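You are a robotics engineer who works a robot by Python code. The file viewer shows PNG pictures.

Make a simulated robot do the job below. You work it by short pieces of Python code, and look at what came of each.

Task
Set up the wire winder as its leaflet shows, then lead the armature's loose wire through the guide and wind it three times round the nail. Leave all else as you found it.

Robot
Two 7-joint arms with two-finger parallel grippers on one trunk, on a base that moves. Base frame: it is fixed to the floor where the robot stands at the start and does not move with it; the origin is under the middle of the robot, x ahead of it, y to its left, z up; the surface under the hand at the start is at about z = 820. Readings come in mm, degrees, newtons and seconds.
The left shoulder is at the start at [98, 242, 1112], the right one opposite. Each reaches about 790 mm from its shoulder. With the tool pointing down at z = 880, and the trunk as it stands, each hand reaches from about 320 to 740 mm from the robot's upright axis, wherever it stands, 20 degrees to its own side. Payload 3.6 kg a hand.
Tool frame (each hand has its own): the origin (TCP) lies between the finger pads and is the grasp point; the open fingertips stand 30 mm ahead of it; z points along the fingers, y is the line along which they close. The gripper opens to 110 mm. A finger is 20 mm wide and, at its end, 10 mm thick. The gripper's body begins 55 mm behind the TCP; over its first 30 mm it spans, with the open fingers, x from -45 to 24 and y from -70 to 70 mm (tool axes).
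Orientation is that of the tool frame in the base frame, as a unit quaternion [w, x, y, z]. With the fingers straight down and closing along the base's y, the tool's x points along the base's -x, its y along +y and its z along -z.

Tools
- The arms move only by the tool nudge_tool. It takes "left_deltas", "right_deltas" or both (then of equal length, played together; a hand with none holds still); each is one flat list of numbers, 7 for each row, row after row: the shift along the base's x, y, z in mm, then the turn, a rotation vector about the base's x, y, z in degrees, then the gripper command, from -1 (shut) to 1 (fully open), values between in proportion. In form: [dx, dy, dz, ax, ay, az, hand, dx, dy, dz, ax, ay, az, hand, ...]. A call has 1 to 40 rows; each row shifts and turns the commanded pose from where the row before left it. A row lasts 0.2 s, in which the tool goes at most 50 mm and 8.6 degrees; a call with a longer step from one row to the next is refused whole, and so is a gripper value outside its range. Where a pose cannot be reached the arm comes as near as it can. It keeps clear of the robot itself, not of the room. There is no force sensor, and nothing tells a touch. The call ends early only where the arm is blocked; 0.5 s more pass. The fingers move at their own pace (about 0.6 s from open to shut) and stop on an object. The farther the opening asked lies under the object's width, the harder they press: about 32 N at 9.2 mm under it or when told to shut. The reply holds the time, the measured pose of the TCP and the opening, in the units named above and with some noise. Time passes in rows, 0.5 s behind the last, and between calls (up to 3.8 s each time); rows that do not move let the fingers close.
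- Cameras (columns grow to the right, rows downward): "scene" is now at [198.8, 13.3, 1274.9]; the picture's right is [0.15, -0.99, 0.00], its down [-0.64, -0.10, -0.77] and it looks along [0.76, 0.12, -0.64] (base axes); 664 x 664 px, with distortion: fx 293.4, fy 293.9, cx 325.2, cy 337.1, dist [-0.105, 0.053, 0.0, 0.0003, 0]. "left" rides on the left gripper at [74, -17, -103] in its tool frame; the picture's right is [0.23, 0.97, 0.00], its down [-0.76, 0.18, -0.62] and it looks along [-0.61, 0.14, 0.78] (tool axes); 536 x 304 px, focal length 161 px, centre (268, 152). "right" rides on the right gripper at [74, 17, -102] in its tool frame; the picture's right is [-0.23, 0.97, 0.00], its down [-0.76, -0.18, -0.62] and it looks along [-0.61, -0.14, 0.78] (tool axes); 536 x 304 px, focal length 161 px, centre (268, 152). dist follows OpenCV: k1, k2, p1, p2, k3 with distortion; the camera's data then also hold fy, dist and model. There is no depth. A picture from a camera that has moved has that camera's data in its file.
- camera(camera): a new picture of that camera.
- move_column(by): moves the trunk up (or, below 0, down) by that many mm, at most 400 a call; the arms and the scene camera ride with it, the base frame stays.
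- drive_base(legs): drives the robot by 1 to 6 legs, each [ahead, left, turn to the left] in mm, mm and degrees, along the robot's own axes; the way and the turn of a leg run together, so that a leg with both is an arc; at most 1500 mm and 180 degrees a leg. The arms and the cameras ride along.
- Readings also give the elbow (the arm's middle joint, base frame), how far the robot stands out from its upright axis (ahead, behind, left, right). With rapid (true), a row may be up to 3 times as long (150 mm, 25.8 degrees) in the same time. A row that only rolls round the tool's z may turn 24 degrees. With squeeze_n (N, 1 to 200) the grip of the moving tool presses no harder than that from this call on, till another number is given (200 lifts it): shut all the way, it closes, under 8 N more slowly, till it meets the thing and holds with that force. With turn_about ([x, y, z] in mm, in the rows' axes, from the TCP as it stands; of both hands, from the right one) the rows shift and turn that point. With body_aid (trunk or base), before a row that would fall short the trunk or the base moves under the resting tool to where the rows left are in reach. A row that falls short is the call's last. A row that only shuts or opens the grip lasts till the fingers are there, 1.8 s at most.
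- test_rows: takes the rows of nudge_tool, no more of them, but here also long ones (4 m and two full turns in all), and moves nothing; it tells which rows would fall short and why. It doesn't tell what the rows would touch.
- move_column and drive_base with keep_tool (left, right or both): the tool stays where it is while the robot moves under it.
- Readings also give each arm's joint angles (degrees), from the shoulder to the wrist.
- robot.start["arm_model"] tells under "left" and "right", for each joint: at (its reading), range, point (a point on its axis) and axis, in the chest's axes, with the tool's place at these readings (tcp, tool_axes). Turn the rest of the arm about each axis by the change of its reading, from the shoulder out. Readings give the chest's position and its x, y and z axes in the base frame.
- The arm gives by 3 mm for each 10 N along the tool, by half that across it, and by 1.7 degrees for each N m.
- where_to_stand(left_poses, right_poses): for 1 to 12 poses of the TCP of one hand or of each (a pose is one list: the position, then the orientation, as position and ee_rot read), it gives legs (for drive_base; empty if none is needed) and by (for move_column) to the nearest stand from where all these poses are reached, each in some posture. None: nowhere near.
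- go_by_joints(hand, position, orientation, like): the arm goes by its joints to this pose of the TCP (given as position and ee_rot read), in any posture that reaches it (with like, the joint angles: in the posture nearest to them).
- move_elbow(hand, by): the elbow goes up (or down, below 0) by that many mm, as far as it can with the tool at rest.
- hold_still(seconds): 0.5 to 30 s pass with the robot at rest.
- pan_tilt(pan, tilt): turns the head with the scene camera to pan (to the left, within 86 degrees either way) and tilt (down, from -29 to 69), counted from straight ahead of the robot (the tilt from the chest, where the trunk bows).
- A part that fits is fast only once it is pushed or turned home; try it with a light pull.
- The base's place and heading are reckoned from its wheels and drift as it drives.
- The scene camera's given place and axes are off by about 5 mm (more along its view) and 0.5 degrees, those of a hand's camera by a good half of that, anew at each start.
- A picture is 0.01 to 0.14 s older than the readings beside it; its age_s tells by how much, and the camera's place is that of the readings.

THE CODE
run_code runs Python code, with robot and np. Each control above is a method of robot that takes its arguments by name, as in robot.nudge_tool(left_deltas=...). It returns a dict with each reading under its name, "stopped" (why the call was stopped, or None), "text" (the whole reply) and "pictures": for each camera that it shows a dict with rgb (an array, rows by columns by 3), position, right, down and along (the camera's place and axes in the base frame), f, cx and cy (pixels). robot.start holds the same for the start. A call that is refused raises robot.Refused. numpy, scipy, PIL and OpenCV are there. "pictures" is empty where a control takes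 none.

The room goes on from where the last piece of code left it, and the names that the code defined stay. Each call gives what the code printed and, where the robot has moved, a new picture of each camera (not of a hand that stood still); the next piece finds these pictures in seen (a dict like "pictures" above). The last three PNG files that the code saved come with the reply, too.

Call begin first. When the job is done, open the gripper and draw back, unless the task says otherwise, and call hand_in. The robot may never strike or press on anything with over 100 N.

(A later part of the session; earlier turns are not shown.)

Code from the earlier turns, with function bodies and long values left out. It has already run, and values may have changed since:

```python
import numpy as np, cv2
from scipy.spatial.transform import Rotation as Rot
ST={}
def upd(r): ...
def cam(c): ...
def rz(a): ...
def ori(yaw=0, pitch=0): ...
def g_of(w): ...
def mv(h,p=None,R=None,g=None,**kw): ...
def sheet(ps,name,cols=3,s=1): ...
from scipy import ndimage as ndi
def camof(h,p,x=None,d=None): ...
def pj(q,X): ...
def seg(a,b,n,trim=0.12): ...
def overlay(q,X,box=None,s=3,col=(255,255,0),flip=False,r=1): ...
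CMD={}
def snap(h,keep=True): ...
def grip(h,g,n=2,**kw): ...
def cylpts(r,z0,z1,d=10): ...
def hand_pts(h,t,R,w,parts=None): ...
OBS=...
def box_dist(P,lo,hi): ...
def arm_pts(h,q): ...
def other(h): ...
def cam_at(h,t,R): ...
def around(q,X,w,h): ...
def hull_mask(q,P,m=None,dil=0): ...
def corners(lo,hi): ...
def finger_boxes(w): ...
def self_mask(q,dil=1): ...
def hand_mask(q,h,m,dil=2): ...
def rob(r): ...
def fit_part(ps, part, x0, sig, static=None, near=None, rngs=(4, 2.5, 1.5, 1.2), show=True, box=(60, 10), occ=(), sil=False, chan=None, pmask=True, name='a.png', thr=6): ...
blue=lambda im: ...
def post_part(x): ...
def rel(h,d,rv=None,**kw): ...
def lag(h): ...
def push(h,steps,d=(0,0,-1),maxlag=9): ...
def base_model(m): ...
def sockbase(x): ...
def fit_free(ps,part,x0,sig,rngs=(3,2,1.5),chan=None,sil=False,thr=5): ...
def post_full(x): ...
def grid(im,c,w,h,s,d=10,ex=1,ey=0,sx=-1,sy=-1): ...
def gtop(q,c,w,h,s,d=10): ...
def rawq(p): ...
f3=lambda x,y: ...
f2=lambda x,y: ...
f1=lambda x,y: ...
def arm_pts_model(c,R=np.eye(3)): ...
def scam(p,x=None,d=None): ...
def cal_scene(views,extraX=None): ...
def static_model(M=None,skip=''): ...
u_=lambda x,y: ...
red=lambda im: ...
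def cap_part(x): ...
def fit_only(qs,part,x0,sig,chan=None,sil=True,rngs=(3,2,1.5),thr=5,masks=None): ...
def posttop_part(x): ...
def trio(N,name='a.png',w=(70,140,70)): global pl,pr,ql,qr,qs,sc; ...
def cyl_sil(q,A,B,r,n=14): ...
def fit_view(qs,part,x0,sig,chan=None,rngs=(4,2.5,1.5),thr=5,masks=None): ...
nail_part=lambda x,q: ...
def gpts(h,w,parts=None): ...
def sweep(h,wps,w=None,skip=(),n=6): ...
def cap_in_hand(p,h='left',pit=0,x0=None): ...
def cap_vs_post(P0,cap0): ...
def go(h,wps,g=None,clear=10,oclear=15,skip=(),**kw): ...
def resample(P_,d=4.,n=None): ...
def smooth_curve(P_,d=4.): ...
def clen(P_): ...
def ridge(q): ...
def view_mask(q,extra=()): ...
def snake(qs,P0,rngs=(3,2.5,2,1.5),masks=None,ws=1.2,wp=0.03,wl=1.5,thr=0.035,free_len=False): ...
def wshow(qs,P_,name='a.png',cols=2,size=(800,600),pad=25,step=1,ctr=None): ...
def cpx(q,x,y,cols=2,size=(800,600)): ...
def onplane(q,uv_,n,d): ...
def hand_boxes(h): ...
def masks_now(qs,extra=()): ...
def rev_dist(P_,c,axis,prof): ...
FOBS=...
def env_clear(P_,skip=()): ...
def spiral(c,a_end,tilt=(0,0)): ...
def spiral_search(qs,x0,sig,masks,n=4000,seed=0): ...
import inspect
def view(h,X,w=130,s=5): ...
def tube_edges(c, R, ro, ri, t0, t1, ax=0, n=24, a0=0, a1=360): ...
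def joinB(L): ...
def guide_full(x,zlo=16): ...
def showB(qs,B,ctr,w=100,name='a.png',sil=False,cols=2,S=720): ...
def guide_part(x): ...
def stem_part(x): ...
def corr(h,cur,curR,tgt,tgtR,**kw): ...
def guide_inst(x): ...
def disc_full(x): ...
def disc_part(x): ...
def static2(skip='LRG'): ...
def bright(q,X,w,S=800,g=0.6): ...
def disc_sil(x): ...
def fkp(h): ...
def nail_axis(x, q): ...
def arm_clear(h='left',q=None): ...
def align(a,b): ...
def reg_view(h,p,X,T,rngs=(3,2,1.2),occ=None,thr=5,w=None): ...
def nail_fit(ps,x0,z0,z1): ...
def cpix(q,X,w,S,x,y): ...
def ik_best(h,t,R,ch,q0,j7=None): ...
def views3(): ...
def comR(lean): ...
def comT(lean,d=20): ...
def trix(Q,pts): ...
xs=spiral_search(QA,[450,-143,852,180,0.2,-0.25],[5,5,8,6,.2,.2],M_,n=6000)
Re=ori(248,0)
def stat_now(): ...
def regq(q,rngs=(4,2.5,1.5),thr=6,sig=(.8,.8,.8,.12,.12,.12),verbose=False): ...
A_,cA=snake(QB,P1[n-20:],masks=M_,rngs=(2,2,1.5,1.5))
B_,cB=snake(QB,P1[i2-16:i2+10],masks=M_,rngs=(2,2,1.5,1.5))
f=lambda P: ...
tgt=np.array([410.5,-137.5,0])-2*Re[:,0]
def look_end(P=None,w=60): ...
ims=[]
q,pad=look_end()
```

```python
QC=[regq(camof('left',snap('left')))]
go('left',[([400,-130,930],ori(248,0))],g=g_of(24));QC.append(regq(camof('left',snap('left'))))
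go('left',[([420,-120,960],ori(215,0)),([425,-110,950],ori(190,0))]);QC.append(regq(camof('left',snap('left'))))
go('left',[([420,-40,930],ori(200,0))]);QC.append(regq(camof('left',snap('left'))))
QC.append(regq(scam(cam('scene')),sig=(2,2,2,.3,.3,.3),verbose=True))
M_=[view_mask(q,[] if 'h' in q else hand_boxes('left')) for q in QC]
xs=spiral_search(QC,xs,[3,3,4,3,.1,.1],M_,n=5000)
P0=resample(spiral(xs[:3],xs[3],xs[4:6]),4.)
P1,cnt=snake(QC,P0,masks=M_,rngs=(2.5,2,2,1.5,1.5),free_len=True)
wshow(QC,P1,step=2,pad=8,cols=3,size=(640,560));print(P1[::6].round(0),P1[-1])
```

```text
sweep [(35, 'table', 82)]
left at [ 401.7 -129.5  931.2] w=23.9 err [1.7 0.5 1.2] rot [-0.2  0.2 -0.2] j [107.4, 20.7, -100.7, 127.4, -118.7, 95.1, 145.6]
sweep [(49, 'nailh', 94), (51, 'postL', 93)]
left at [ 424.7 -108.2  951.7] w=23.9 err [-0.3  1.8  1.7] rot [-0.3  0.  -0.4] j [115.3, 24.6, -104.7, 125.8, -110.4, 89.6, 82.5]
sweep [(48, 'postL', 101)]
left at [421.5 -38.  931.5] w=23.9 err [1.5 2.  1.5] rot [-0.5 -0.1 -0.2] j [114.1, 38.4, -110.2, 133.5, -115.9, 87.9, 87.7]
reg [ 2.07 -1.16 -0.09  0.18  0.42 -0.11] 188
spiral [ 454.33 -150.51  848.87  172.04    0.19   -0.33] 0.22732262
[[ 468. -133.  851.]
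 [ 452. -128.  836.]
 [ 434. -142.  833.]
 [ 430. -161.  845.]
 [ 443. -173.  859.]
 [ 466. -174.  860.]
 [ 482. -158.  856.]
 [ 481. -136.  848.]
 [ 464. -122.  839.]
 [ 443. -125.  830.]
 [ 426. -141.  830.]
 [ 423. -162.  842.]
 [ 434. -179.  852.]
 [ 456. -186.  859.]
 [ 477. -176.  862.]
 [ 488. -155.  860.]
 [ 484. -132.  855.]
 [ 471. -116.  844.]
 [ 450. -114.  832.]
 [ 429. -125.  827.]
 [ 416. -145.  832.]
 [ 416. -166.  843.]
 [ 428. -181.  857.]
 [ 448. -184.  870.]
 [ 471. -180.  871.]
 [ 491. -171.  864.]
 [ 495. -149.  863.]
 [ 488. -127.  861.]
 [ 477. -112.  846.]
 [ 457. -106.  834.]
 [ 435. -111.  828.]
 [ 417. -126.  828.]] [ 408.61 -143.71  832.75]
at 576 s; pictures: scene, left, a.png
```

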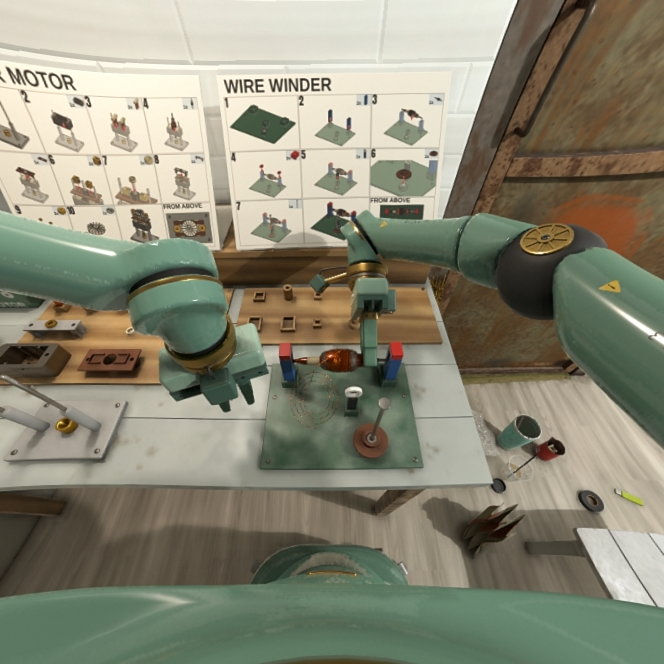

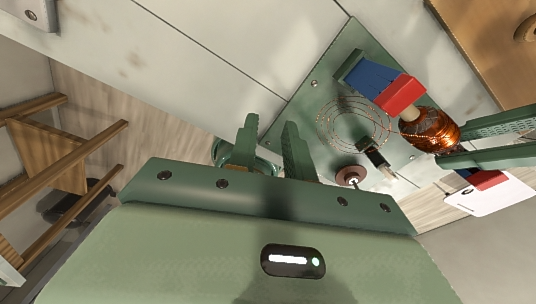

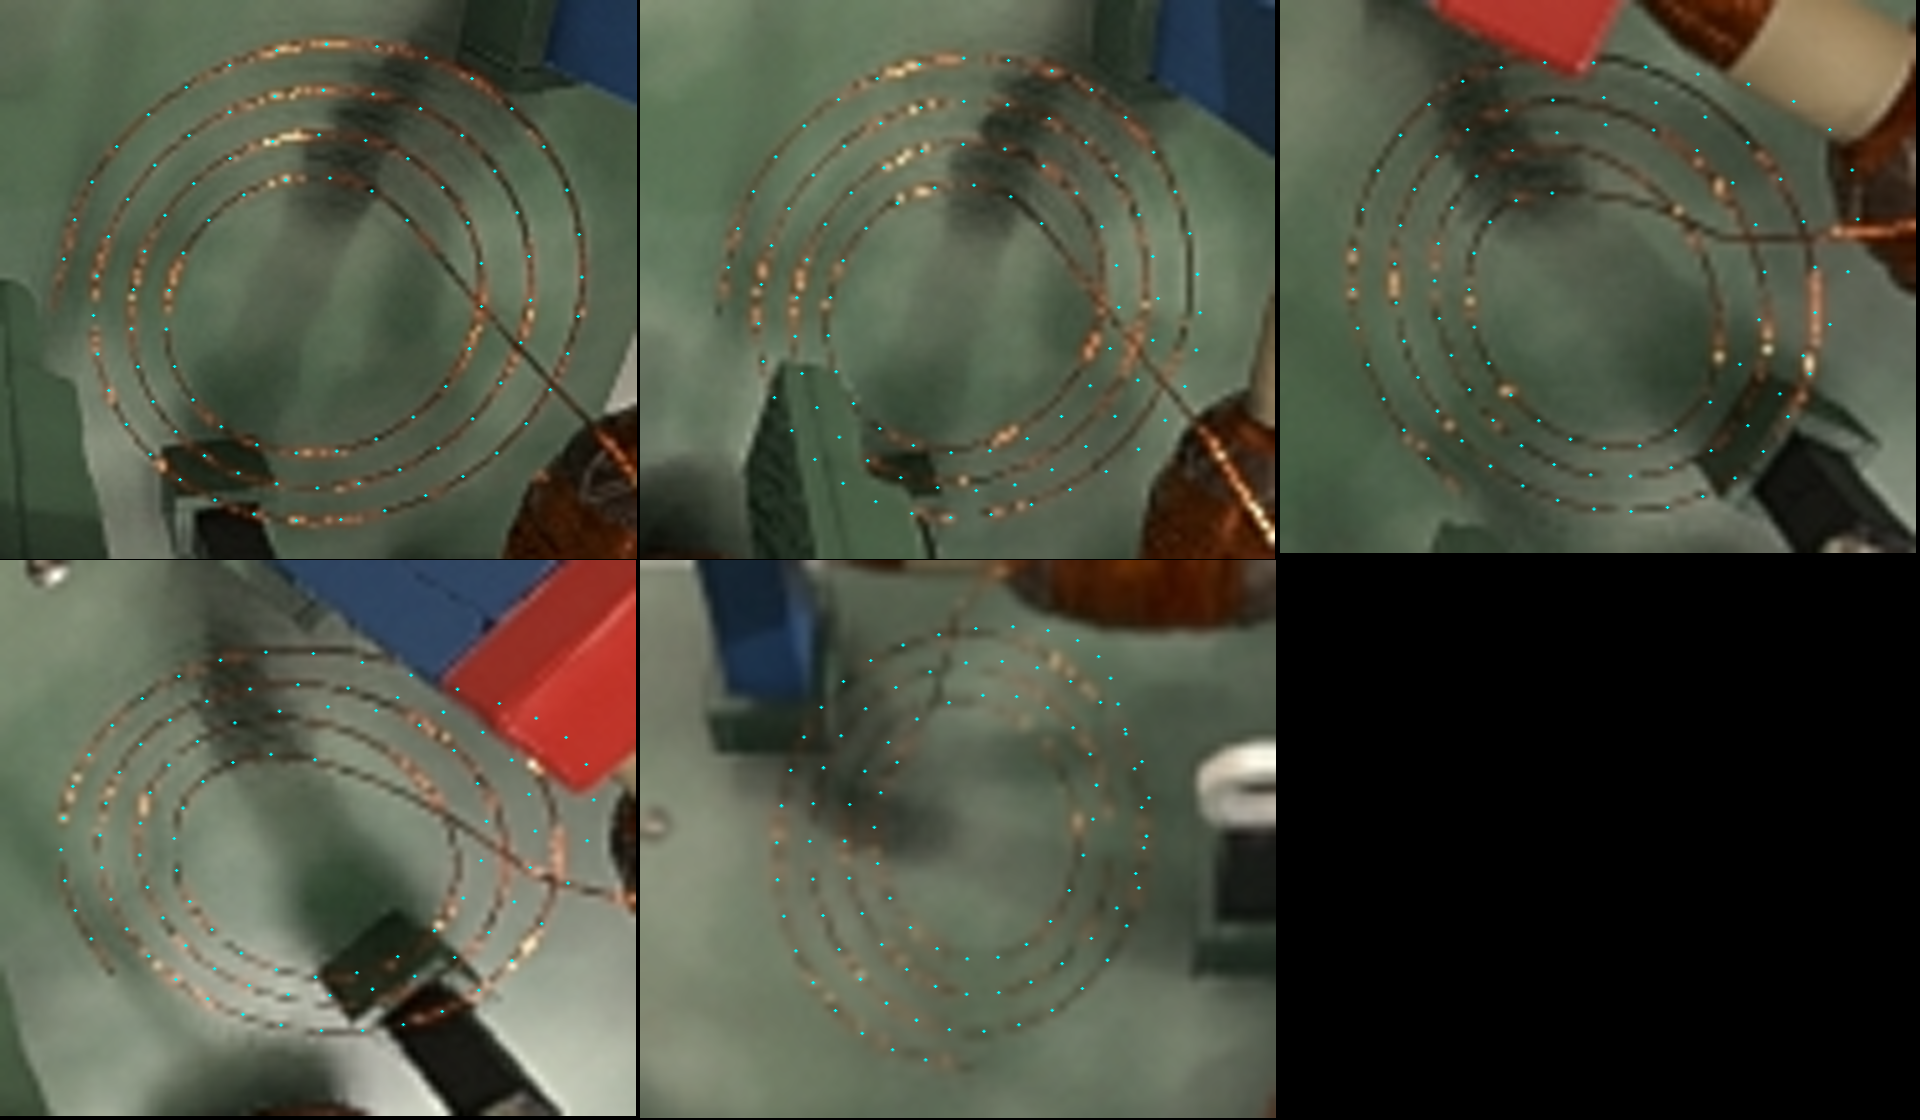

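```python
def spiral2(x):
    # c(3), rotvec(3, deg), cone, r0, pitch, bend, dx,dy (drift of outer loops)
    th=np.radians(np.arange(60,1224.1,6.));r__=x[7]+x[8]*th/2/np.pi;a=th-th[-1];s=th/th[-1]
    X=np.stack([r__*np.cos(a)+x[9]*s,r__*np.sin(a)+x[10]*s,x[6]*(s-0.5)],1)
    return X@Rot.from_rotvec(x[3:6],degrees=True).as_matrix().T+x[:3]
def cem(qs,f,x0,sig,masks,n=400,its=14,seed=0,blur=(1.6,0.8)):
    rng=np.random.default_rng(seed);x=np.array(x0,float);sig=np.array(sig,float);C=np.diag(sig**2)
    for it in range(its):
        if it in(0,its//2): Rs=[cv2.GaussianBlur(np.clip(ridge(q),0,.12),(0,0),blur[0] if it==0 else blur[1])*(m==0) for q,m in zip(qs,masks)]
        pop=np.vstack([x,rng.multivariate_normal(x,C,n)])
        XX=np.stack([f(p) for p in pop]);s=0
        for q,R_ in zip(qs,Rs): s=s+ndi.map_coordinates(R_,pj(q,XX.reshape(-1,3)).T[::-1],order=1).reshape(len(pop),-1).mean(1)
        el=pop[np.argsort(-s)[:n//14]];xb=el[0];C=0.5*C+0.5*(el-x).T@(el-x)/len(el);x=el.mean(0)
    print('cem',xb.round(1),s.max().round(3));return xb
def rv_of(yaw,n):
    n=np.array(n,float);n/=np.linalg.norm(n);return Rot.from_matrix(align(np.array([0,0,1.]),n)@rz(yaw)).as_rotvec(degrees=True)
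best=[cem(QC,spiral2,np.r_[452,-147,849,rv_of(175,[-0.25,k,1]),0,22.6,7,0,0],[2,2,2,5,5,3,3,.7,.2,1.5,1.5],M_,seed=i) for i,k in enumerate((0.4,0.55))]
P0=resample(spiral2(best[1]),4.)
P1,cnt=snake(QC,P0,masks=M_,rngs=(2,1.5,1.5),free_len=True)
wshow(QC,P1,step=2,pad=8,cols=3,size=(640,560));print(P1[::6].round(0),P1[-1])
```

```text
cem [ 451.6 -147.6  851.1  -40.7   38.9  165.5    2.8   22.2    7.3    1.2   -0.4] 0.271
cem [ 451.7 -147.7  851.1  -41.9   39.3  165.7    2.9   22.3    7.3    1.5   -0.5] 0.271
[[ 452. -128.  836.]
 [ 433. -142.  833.]
 [ 430. -162.  845.]
 [ 443. -171.  861.]
 [ 463. -164.  870.]
 [ 476. -145.  865.]
 [ 474. -127.  851.]
 [ 457. -121.  835.]
 [ 437. -129.  828.]
 [ 423. -148.  833.]
 [ 425. -168.  846.]
 [ 439. -178.  862.]
 [ 460. -174.  872.]
 [ 478. -158.  872.]
 [ 484. -137.  863.]
 [ 476. -120.  848.]
 [ 457. -113.  835.]
 [ 436. -120.  828.]
 [ 420. -137.  829.]
 [ 414. -158.  838.]
 [ 422. -176.  851.]
 [ 439. -184.  865.]
 [ 461. -181.  874.]
 [ 480. -167.  875.]
 [ 489. -145.  870.]
 [ 487. -124.  860.]
 [ 475. -111.  845.]
 [ 455. -106.  834.]
 [ 433. -112.  828.]
 [ 416. -128.  828.]] [ 407.92 -145.71  833.54]
at 576 s; pictures: a.png
```

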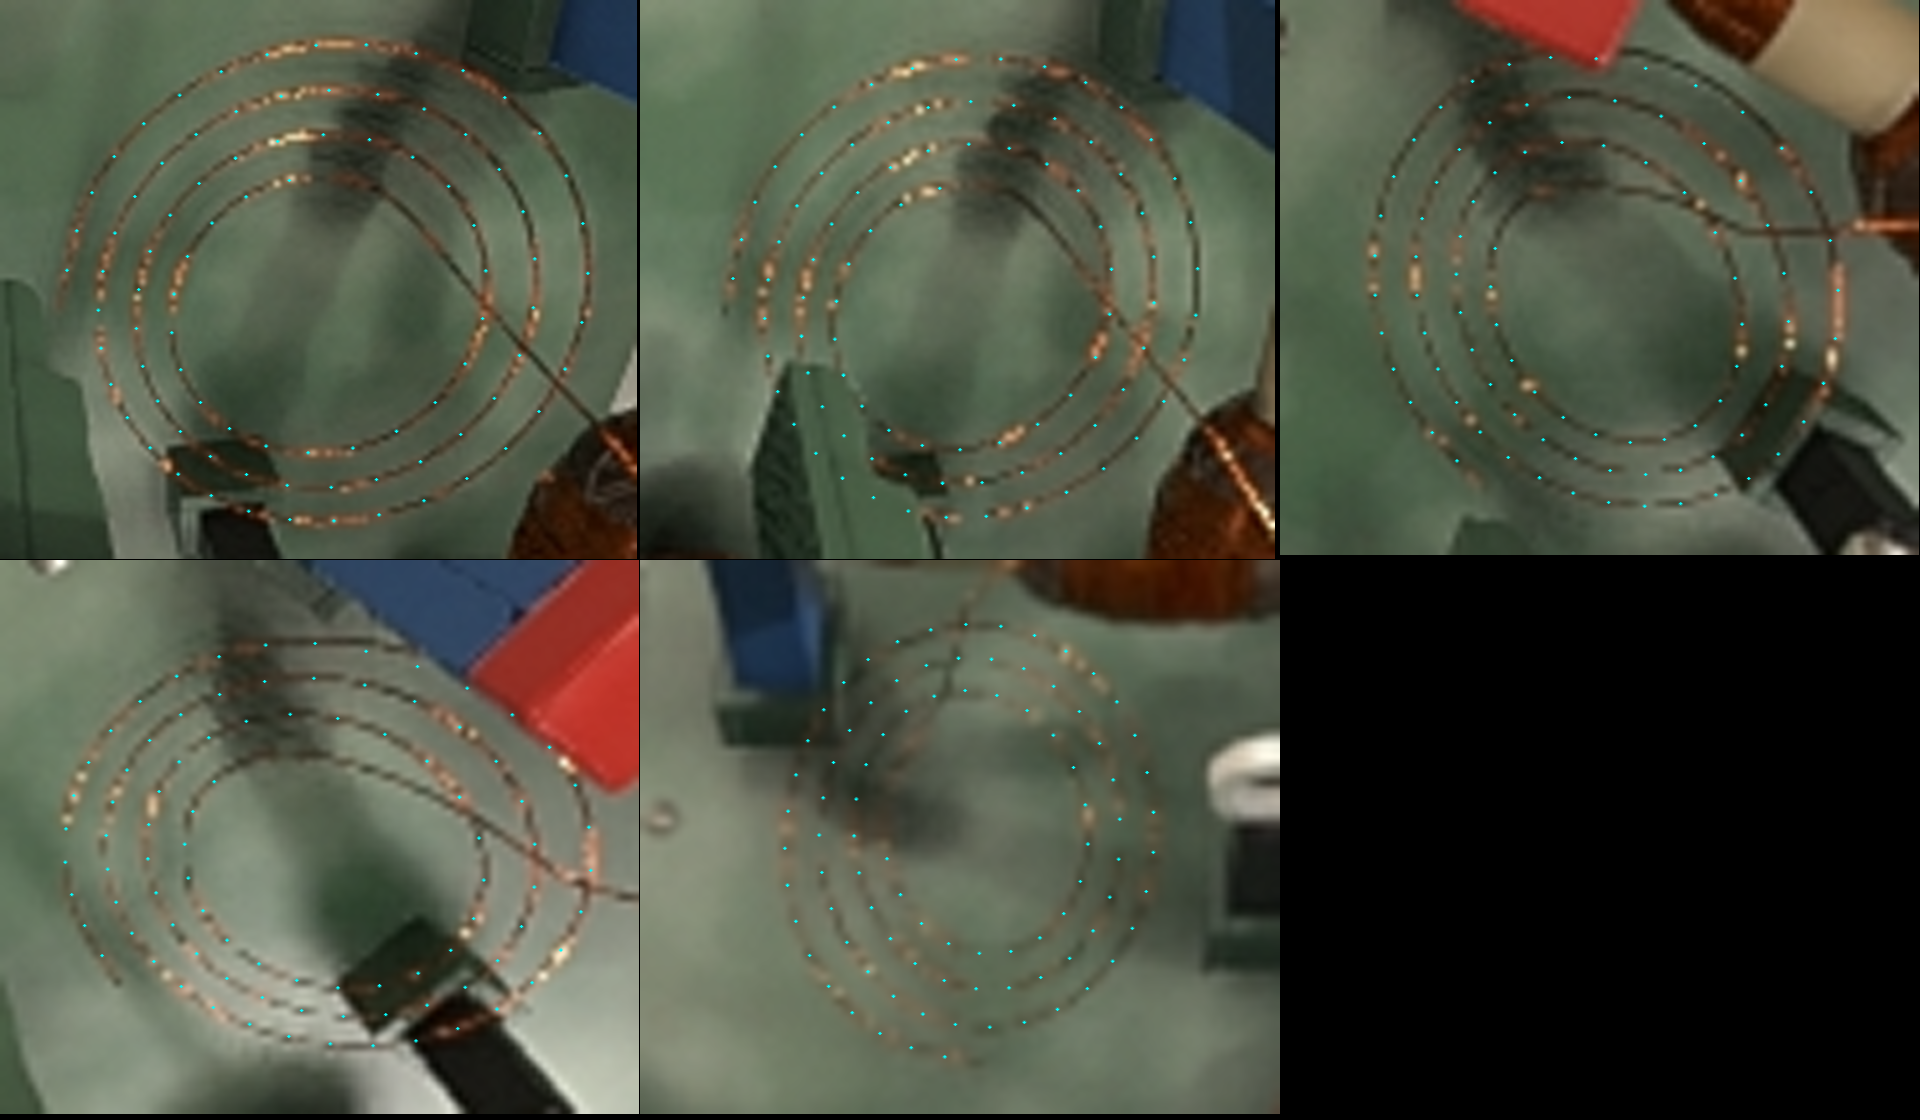

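```python
XS=best[1]
grip('right',g_of(40),1)
go('right',[(comT(50,30),comR(50)),(comT(35,60),comR(35)),(comT(15,100),comR(15))],clear=5,skip=('arm',),step=15)
go('right',[([470,-230,1000],ori(-90,0)),([460,-190,985],ori(-110,0))],g=g_of(30))
def views3r():
    return [regq(camof('left',snap('left'))),regq(camof('right',snap('right'))),regq(scam(cam('scene')),sig=(2,2,2,.3,.3,.3))]
QC=views3r()
wshow(QC,P1,step=2,pad=14,cols=3,size=(640,560))
```

```text
right width 40.4
sweep [(20, 'postR', 138), (20, 'postR', 130), (23, 'postR', 102)]
right at [ 528.8 -236.1  983.9] w=40.4 err [ 2.1 -1.1 -0.7] rot [-0.1  0.1  0.1] j [110.8, 19.4, -100.4, 90.2, -100.7, 107.9, -56.8]
sweep [(41, 'postR', 49), (38, 'nailh', 34)]
right at [ 460.7 -189.6  985.5] w=30.6 err [0.7 0.4 0.5] rot [-0.5  0.2  0.2] j [110.2, 16.7, -94.0, 111.7, -114.2, 103.7, -8.7]
at 581 s; pictures: scene, right, a.png
```

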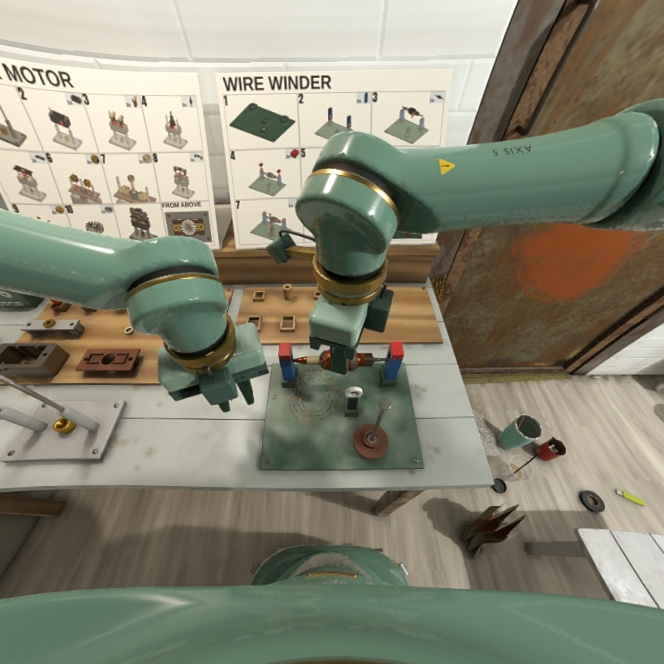

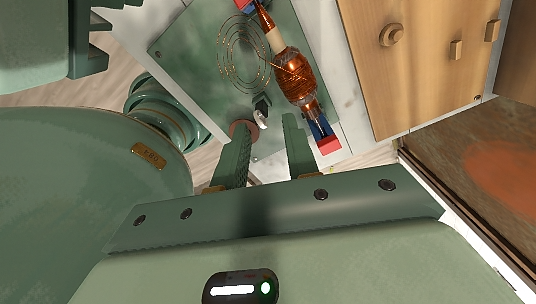

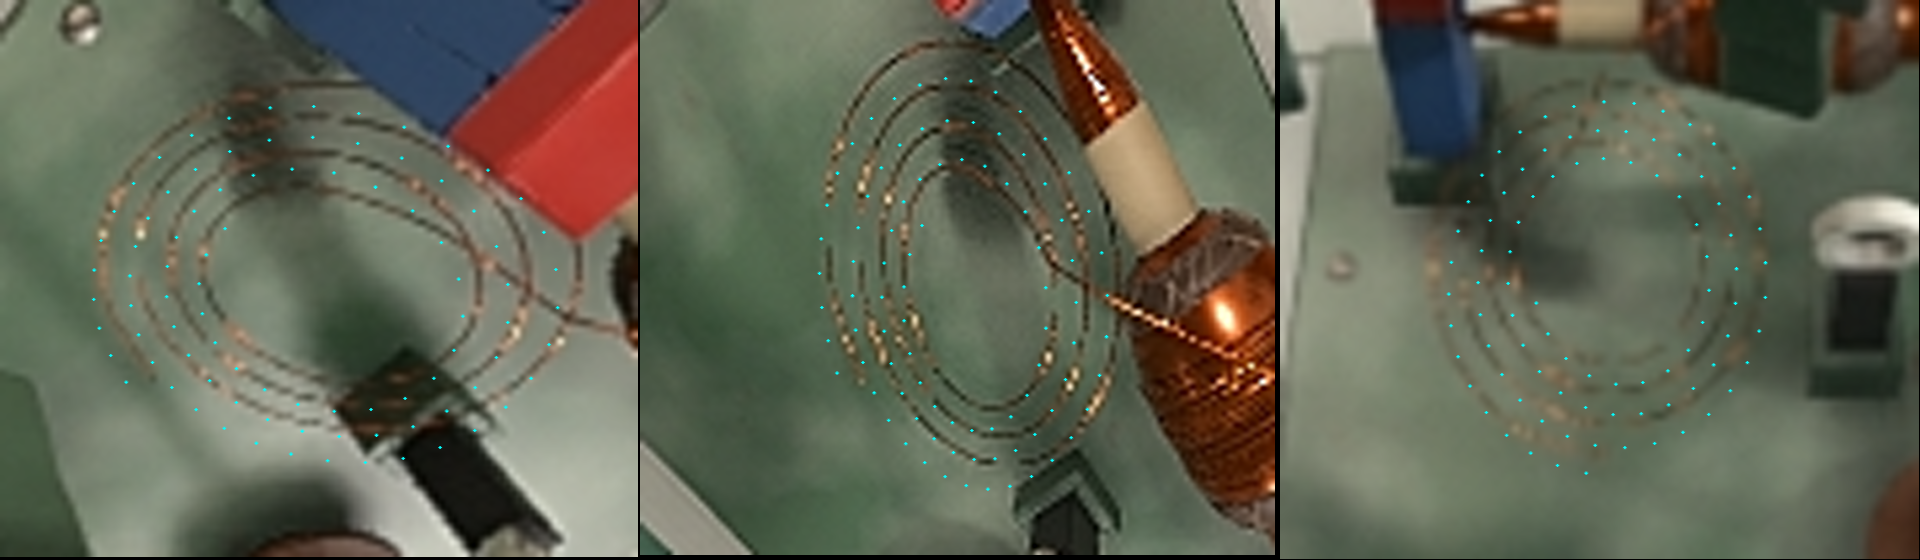

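```python
upd(robot.hold_still(seconds=2))
QC=views3r();M_=masks_now(QC)
x0=XS.copy();x0[:3]+=[4,3,1]
XS=cem(QC,spiral2,x0,[3,3,3,6,6,4,2,.3,.1,1,1],M_,n=600,its=16)
P0=resample(spiral2(XS),4.)
P1,cnt=snake(QC,P0,masks=M_,rngs=(2,1.5,1.5),free_len=True)
wshow(QC,P1,step=2,pad=10,cols=3,size=(640,560))
nS=Rot.from_rotvec(XS[3:6],degrees=True).as_matrix()[:,2];print(nS)
n=len(P1);print(np.column_stack([(n-1-np.arange(n))*4,P1])[n-75:n-40:2].round(1),P1[-1])
```

```text
cem [ 456.4 -144.2  851.6  -48.3   29.6  165.7    2.3   21.8    7.5    0.6    0.6] 0.109
[-0.51  0.34  0.79]
[[ 296.   431.7 -125.   827.8]
 [ 288.   427.3 -131.7  828.1]
 [ 280.   424.1 -138.9  829.2]
 [ 272.   422.1 -146.4  831.2]
 [ 264.   421.4 -153.9  833.9]
 [ 256.   422.2 -161.1  837.4]
 [ 248.   424.2 -167.7  841.4]
 [ 240.   427.5 -173.3  846. ]
 [ 232.   431.9 -177.8  850.9]
 [ 224.   437.4 -181.   855.8]
 [ 216.   443.6 -182.9  860.4]
 [ 208.   450.5 -183.6  864.5]
 [ 200.   457.6 -182.8  868. ]
 [ 192.   464.8 -180.7  870.9]
 [ 184.   471.5 -177.2  873.4]
 [ 176.   477.3 -172.3  875.7]
 [ 168.   482.1 -166.3  877.8]
 [ 160.   485.9 -159.4  879.3]] [ 414.98 -143.41  831.34]
at 583 s; pictures: scene, a.png
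```

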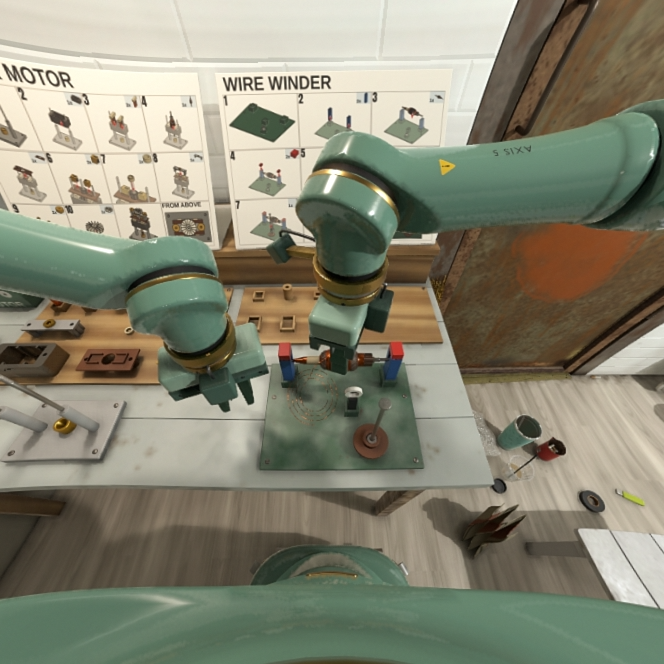

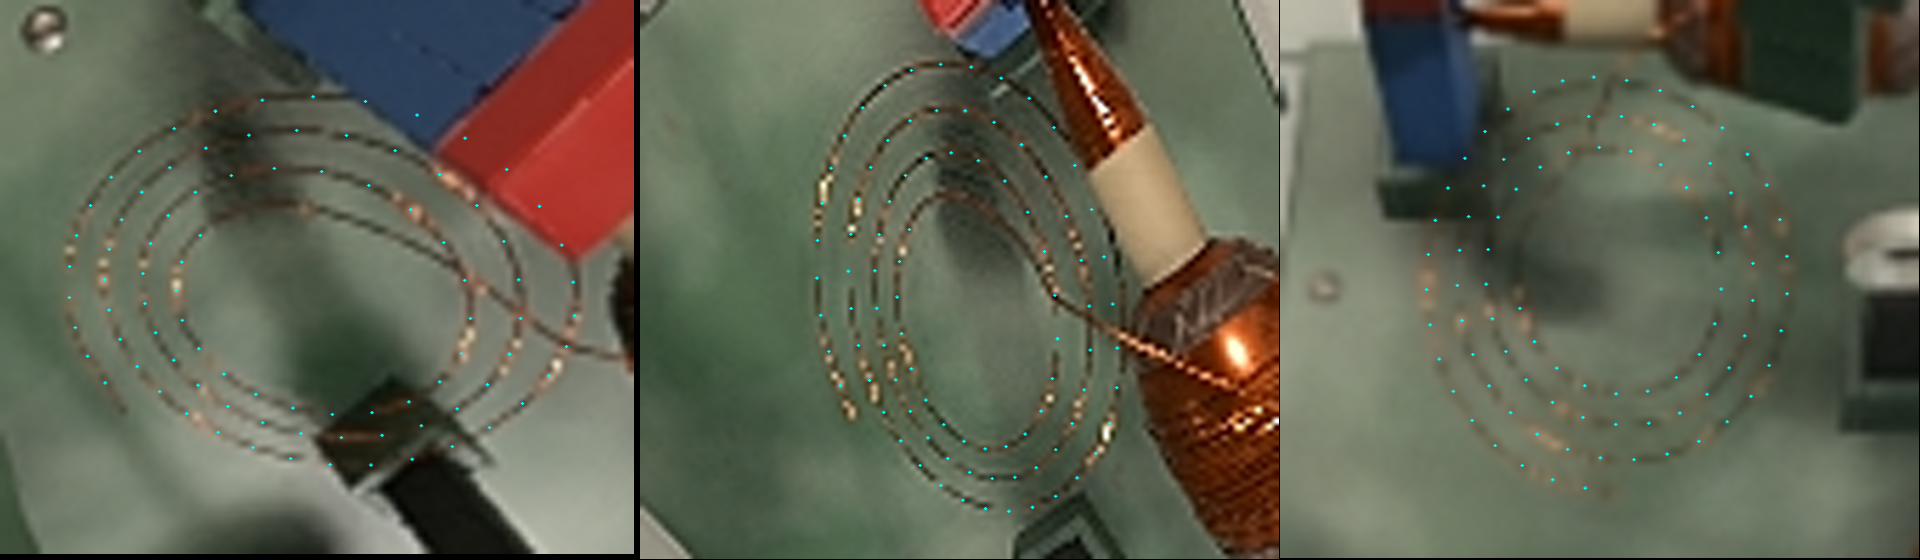

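```python
OBS['guide']=([434,-215,820],[449,-200,883]);OBS['ring']=([438,-220.5,880],[444.5,-194.3,905.5])
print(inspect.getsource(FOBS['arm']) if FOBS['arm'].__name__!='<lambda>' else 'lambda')
n=len(P1);TT=np.gradient(P1,axis=0);TT/=np.linalg.norm(TT,axis=1,keepdims=True)
def strand_pose(i,phi,psi,flip,depth=5):
    t=TT[i];inw=np.cross(nS,t);inw/=np.linalg.norm(inw);nn=np.cross(t,inw)
    z0=np.cos(np.radians(phi))*inw-np.sin(np.radians(phi))*nn
    y=np.cross(z0,t)*flip;z=np.cos(np.radians(psi))*z0+np.sin(np.radians(psi))*t
    R=np.column_stack([np.cross(y,z),y,z]);return P1[i]-(30-depth)*z,R
res=[]
for s in range(176,236,4):
    i=n-1-s//4
    for phi in range(10,70,5):
        for psi in range(-40,41,10):
            for flip in(1,-1):
                t,R=strand_pose(i,phi,psi,flip);c,k=env_clear(hand_pts('right',t,R,10))
                if c>3.5: res.append((phi,abs(psi),s,psi,flip,round(c,1),k,R[:,2].round(2),R[:,0].round(2)))
res.sort(key=lambda r:r[0]+0.5*r[1])
for r in res[:24]: print(r)
```

```text
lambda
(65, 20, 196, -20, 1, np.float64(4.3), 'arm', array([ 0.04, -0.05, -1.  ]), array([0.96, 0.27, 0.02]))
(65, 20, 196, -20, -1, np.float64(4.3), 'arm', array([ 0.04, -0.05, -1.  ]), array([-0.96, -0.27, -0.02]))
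at 583 s; pictures: none, as the robot has not moved
```

```python
i0=n-1-196//4;c_=XS[:3];d0=P1[i0]-c_;d0/=np.linalg.norm(d0)
S3=[P1[i0]]
for lo,hi in((i0-75,i0-45),(max(0,i0-125),i0-90)):
    D_=P1[lo:hi]-c_;j=(D_@d0/np.linalg.norm(D_,axis=1)).argmax();S3.append(P1[lo+j])
S3=np.array(S3);print(S3)
Rq=ori(14,0);mid=S3.mean(0);Tq=np.r_[mid[:2],S3[2,2]-12+30];print(Tq,env_clear(hand_pts('right',Tq,Rq,23)))
for du in(-3,-1.5,0,1.5): print(du,env_clear(hand_pts('right',Tq+[du,0,0],Rq,23)))
go('left',[([430,-10,930],ori(200,0))])
go('right',[([462,-176,1000],ori(-45,0)),([462,-176,1000],Rq),(Tq+[0,0,55],Rq)],g=g_of(23),clear=5)
QC=views3r();wshow(QC,P1,step=2,pad=14,cols=3,size=(640,560))
```

```text
[[ 461.22 -181.9   869.5 ]
 [ 460.3  -174.49  867.89]
 [ 459.05 -167.52  866.51]]
[ 460.19 -174.64  884.51] (np.float64(3.5328993976831273), 'arm')
-3 (np.float64(3.280369337677219), 'guide')
-1.5 (np.float64(4.599948686314806), 'guide')
0 (np.float64(3.5328993976831273), 'arm')
1.5 (np.float64(2.0351920523990636), 'arm')
sweep [(58, 'postL', 38)]
left at [429.6  -8.7 929.9] w=23.9 err [-0.4  1.3 -0.1] rot [-0.5  0.  -0.2] j [115.9, 44.7, -112.1, 134.0, -115.8, 88.2, 81.5]
sweep [(48, 'nailh', 10), (55, 'nailh', 23), (11, 'ring', 38)]
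Traceback (most recent call last):
  File "code183", line 9, in <module>
    go('right',[([462,-176,1000],ori(-45,0)),([462,-176,1000],Rq),(Tq+[0,0,55],Rq)],g=g_of(23),clear=5)
    ~~^^^^^^^^^^^^^^^^^^^^^^^^^^^^^^^^^^^^^^^^^^^^^^^^^^^^^^^^^^^^^^^^^^^^^^^^^^^^^^^^^^^^^^^^^^^^^^^^^
  File "code94", line 5, in go
    if min(x[0] for x in o)<clear or min(x[2] for x in o)<oclear: raise RuntimeError('too close '+str(o))
                                                                  ^^^^^^^^^^^^^^^^^^^^^^^^^^^^^^^^^^^^^^^
RuntimeError: too close [(48, 'nailh', 10), (55, 'nailh', 23), (11, 'ring', 38)]
at 584 s; pictures: scene, left
```

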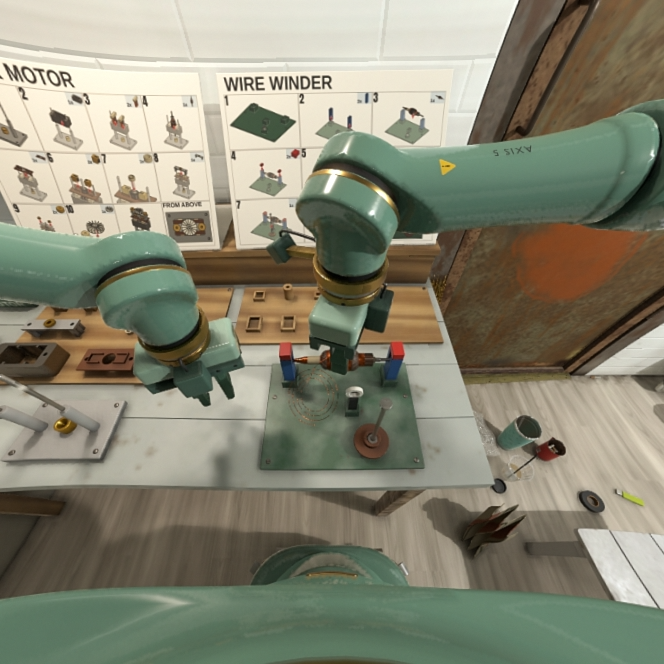

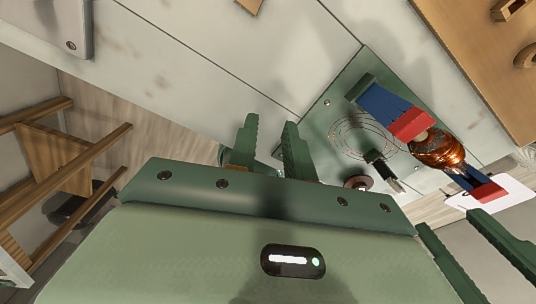

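```python
go('left',[([440,50,960],ori(200,0)),([440,50,960],ori(110,0)),([440,50,960],ori(60,0))]);print(arm_clear())
Rq=ori(8,0);Tq=np.r_[mid[0]-0.3,mid[1],S3[2,2]-12+30];print(env_clear(hand_pts('right',Tq,Rq,23)))
go('right',[([462,-176,1000],ori(-45,0)),([462,-176,1000],Rq),(Tq+[0,0,50],Rq)],g=g_of(23),clear=5)
go('left',[([450,30,940],ori(10,0)),([470,5,900],ori(-10,5))]);print(arm_clear())
QC=views3r();wshow(QC,P1,step=2,pad=14,cols=3,size=(640,560));print(QC[1]['t'],CMD['right'][0])
```

```text
sweep [(53, 'kit2c', 61), (52, 'kit2c', 45), (64, 'kit2c', 44)]
left at [439.4  51.9 960.2] w=23.9 err [-0.6  1.9  0.2] rot [-0.1  0.2 -0.4] j [134.7, 53.2, -126.5, 134.2, -105.2, 83.9, -71.0]
(155, array([ 335.,  305., 1242.]))
(np.float64(3.683305627979678), 'guide')
sweep [(48, 'nailh', 25), (55, 'nailh', 32), (8, 'ring', 52)]
right at [ 458.6 -176.4  935.9] w=23.3 err [-1.2 -1.8  1.4] rot [-0.1  0.1  0. ] j [113.5, 12.4, -105.5, 110.6, -108.3, 88.2, -119.0]
sweep [(60, 'kit2c', 61), (42, 'table', 47)]
left at [470.6   5.2 900.5] w=23.9 err [0.6 0.2 0.5] rot [ 0.1  0.2 -0. ] j [125.0, 40.7, -128.7, 129.1, -114.3, 71.0, -124.6]
(138, array([ 391.,  254., 1226.]))
[ 458.73 -176.66  936.9 ] [ 459.89 -174.64  934.51]
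at 595 s; pictures: scene, right, left, a.png
```

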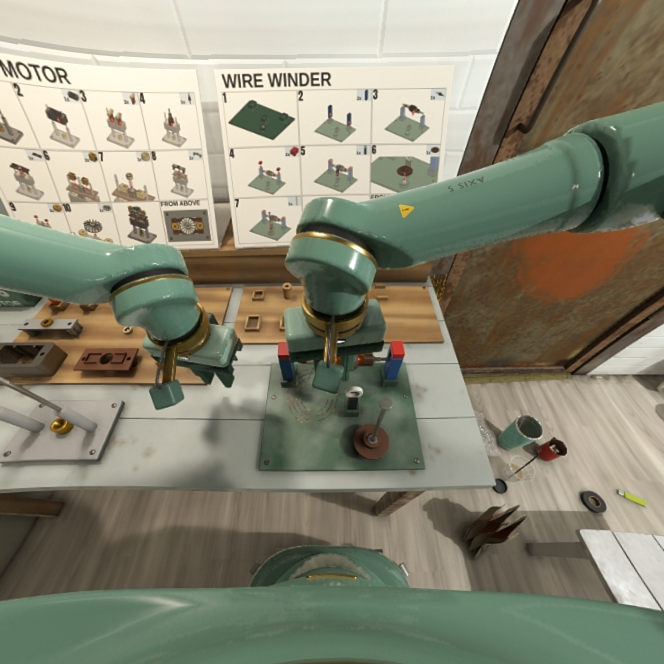

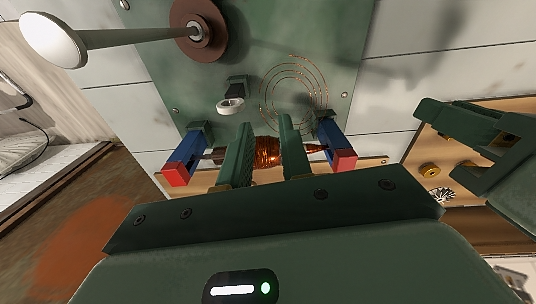

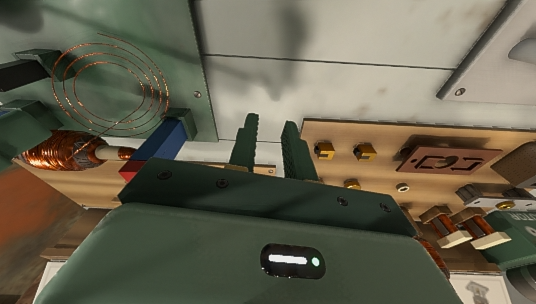

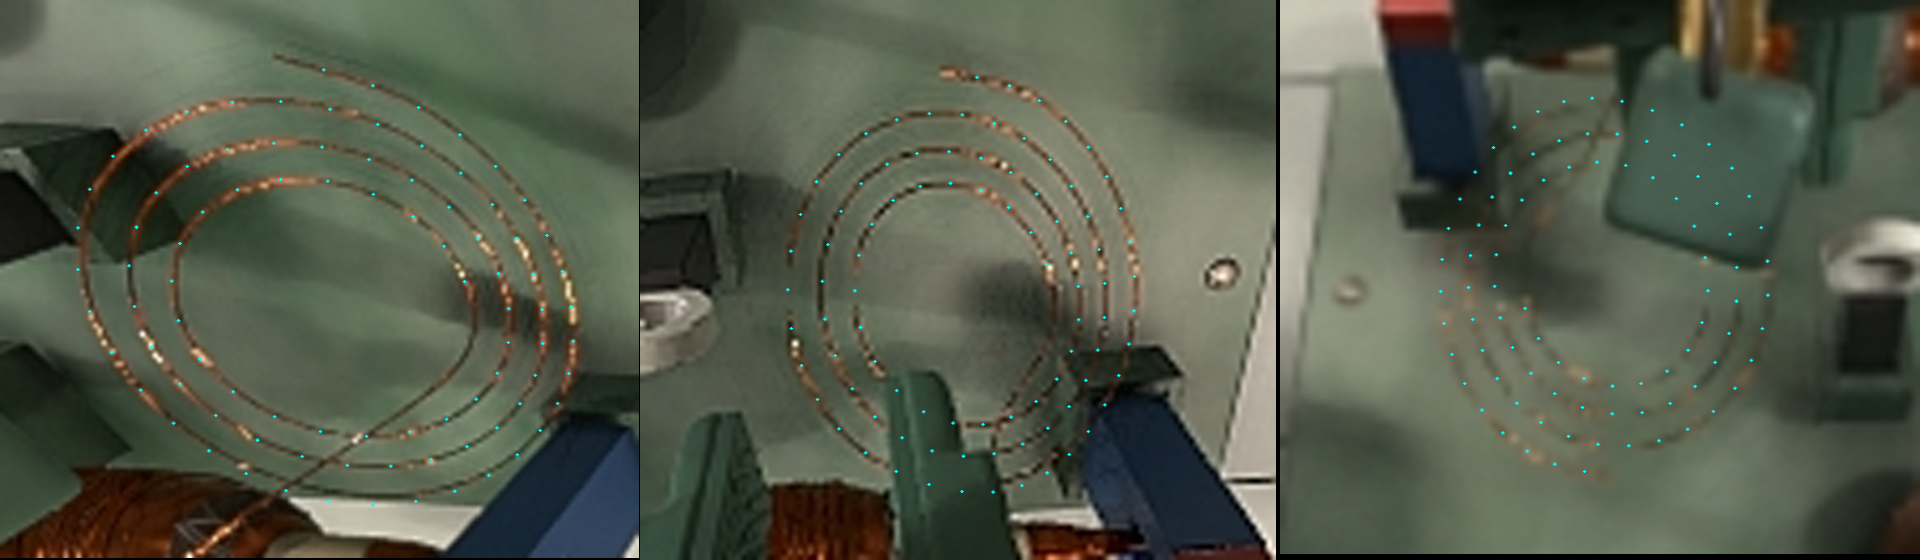

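```python
mv('right',Tq+[1.2,2.6,24],Rq,step=10)
mv('right',Tq+[1.2,2.6,-1.5],Rq,step=8);print(lag('right'))
Q1=views3r()[:2]
grip('right',g_of(8),2)
Q2=views3r()[:2]
wshow(Q1+Q2,None,ctr=P1,pad=14)
```

```text
right at [ 460.2 -173.4  909.6] w=23.3 err [-0.9 -1.3  1.1] rot [-0.1  0.1  0. ] j [110.8, 11.3, -107.5, 109.5, -110.6, 85.9, -117.5]
right at [ 461.7 -173.2  883.1] w=23.3 err [ 0.7 -1.2  0.1] rot [-0.1  0.  -0.1] j [108.0, 10.6, -109.6, 108.4, -113.0, 83.7, -116.1]
[-0.44 -1.46 -0.14]
right width 7.3
at 599 s; pictures: scene, right, a.png
```

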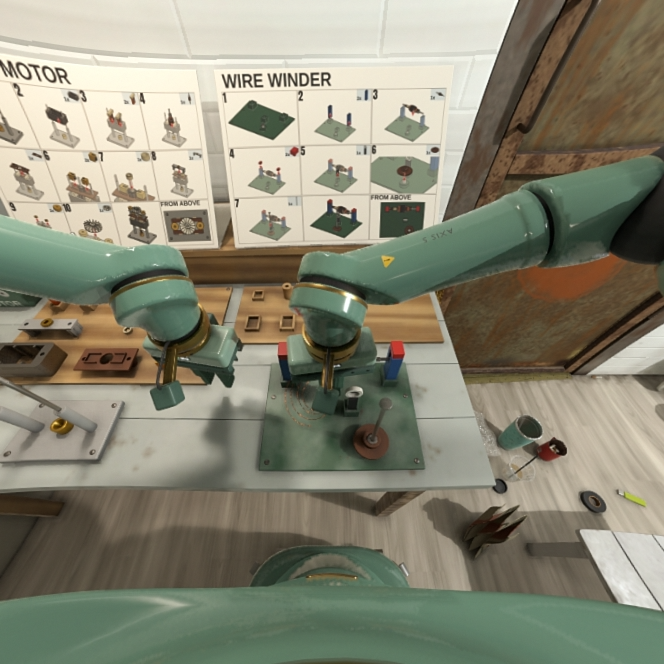

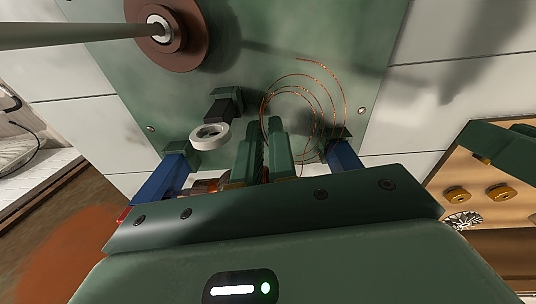

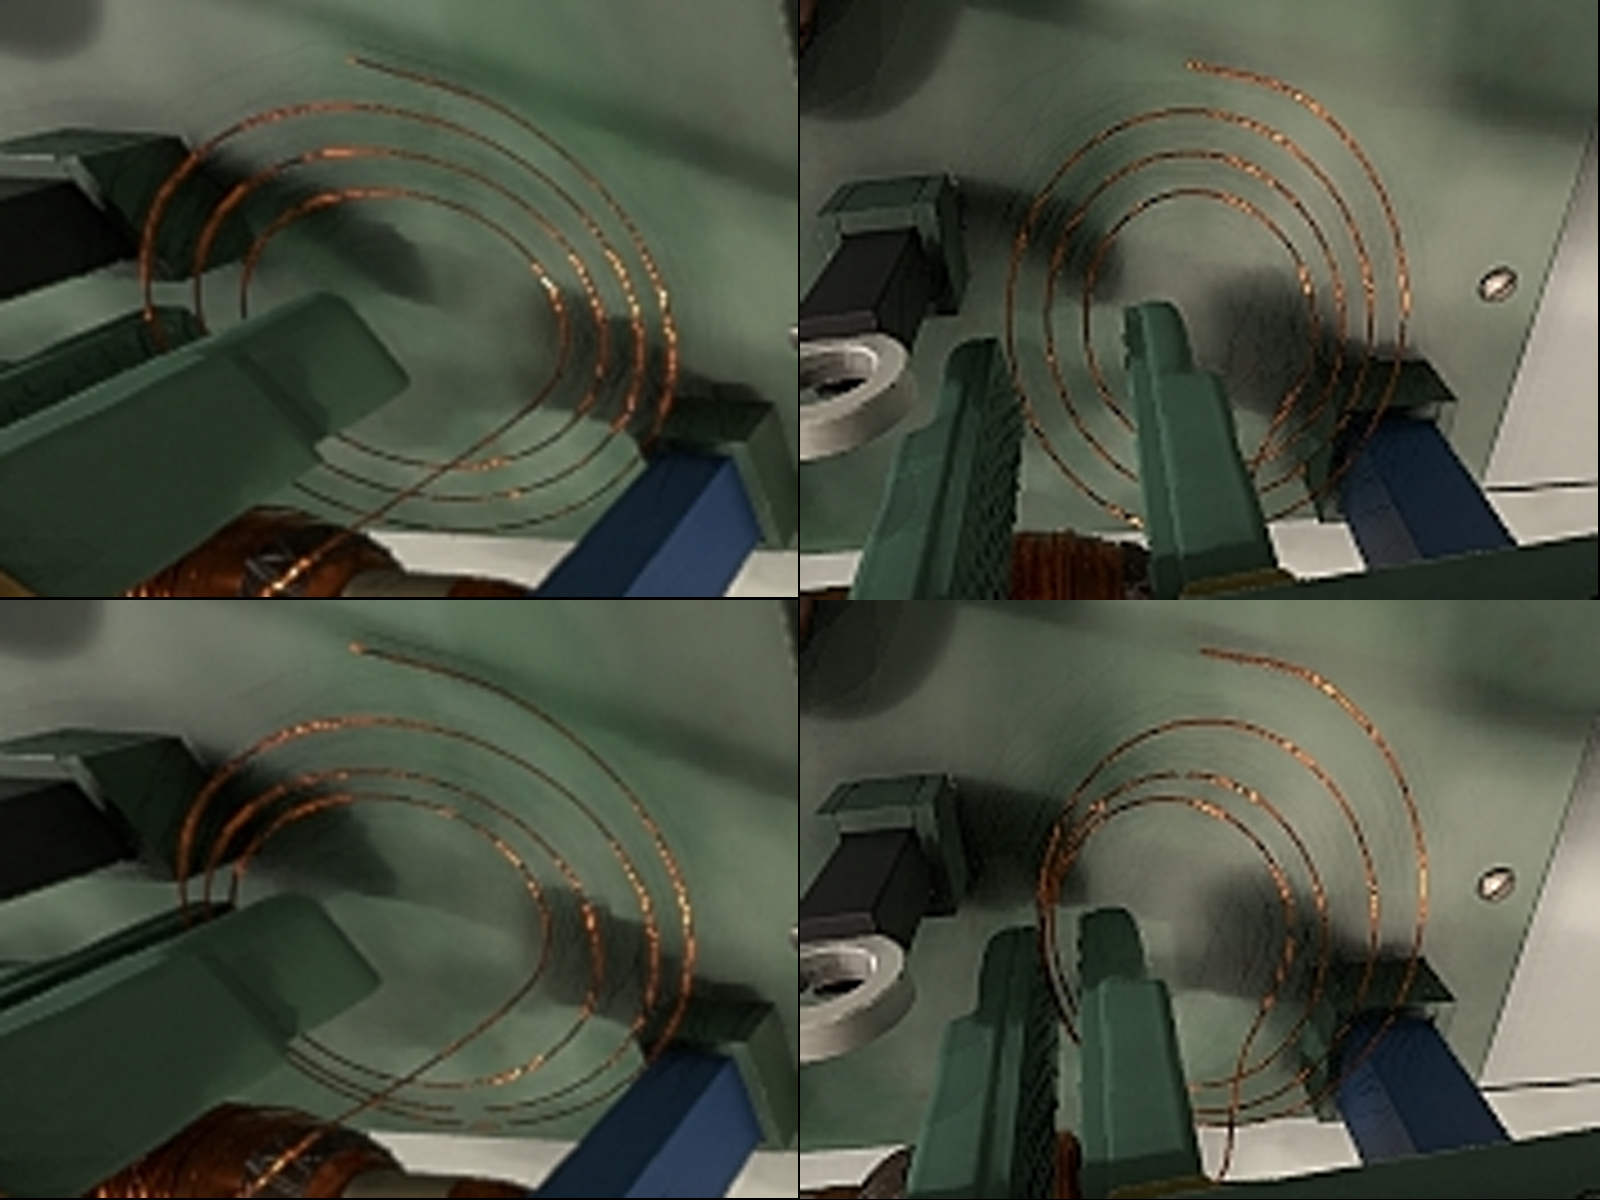

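```python
grip('right',-1,2)
Q1=views3r()[:2]
t0=CMD['right'][0]
go('right',[(t0+[-6,6,10],Rq),(t0+[-14,12,25],Rq),(t0+[-22,14,50],Rq)],clear=3,step=8)
Q2=views3r()[:2]
wshow(Q1+Q2,None,ctr=np.vstack([P1,P1+[-22,14,50]]),pad=8)
```

```text
right width 0.0
sweep [(8, 'arm', 39), (13, 'ring', 34), (18, 'ring', 34)]
right at [ 439.9 -159.   934.5] w=0.0 err [ 0.9 -1.   1.5] rot [-0.2  0.   0. ] j [113.3, 9.2, -104.7, 111.7, -108.8, 88.0, -114.3]
at 603 s; pictures: scene, right, a.png
```

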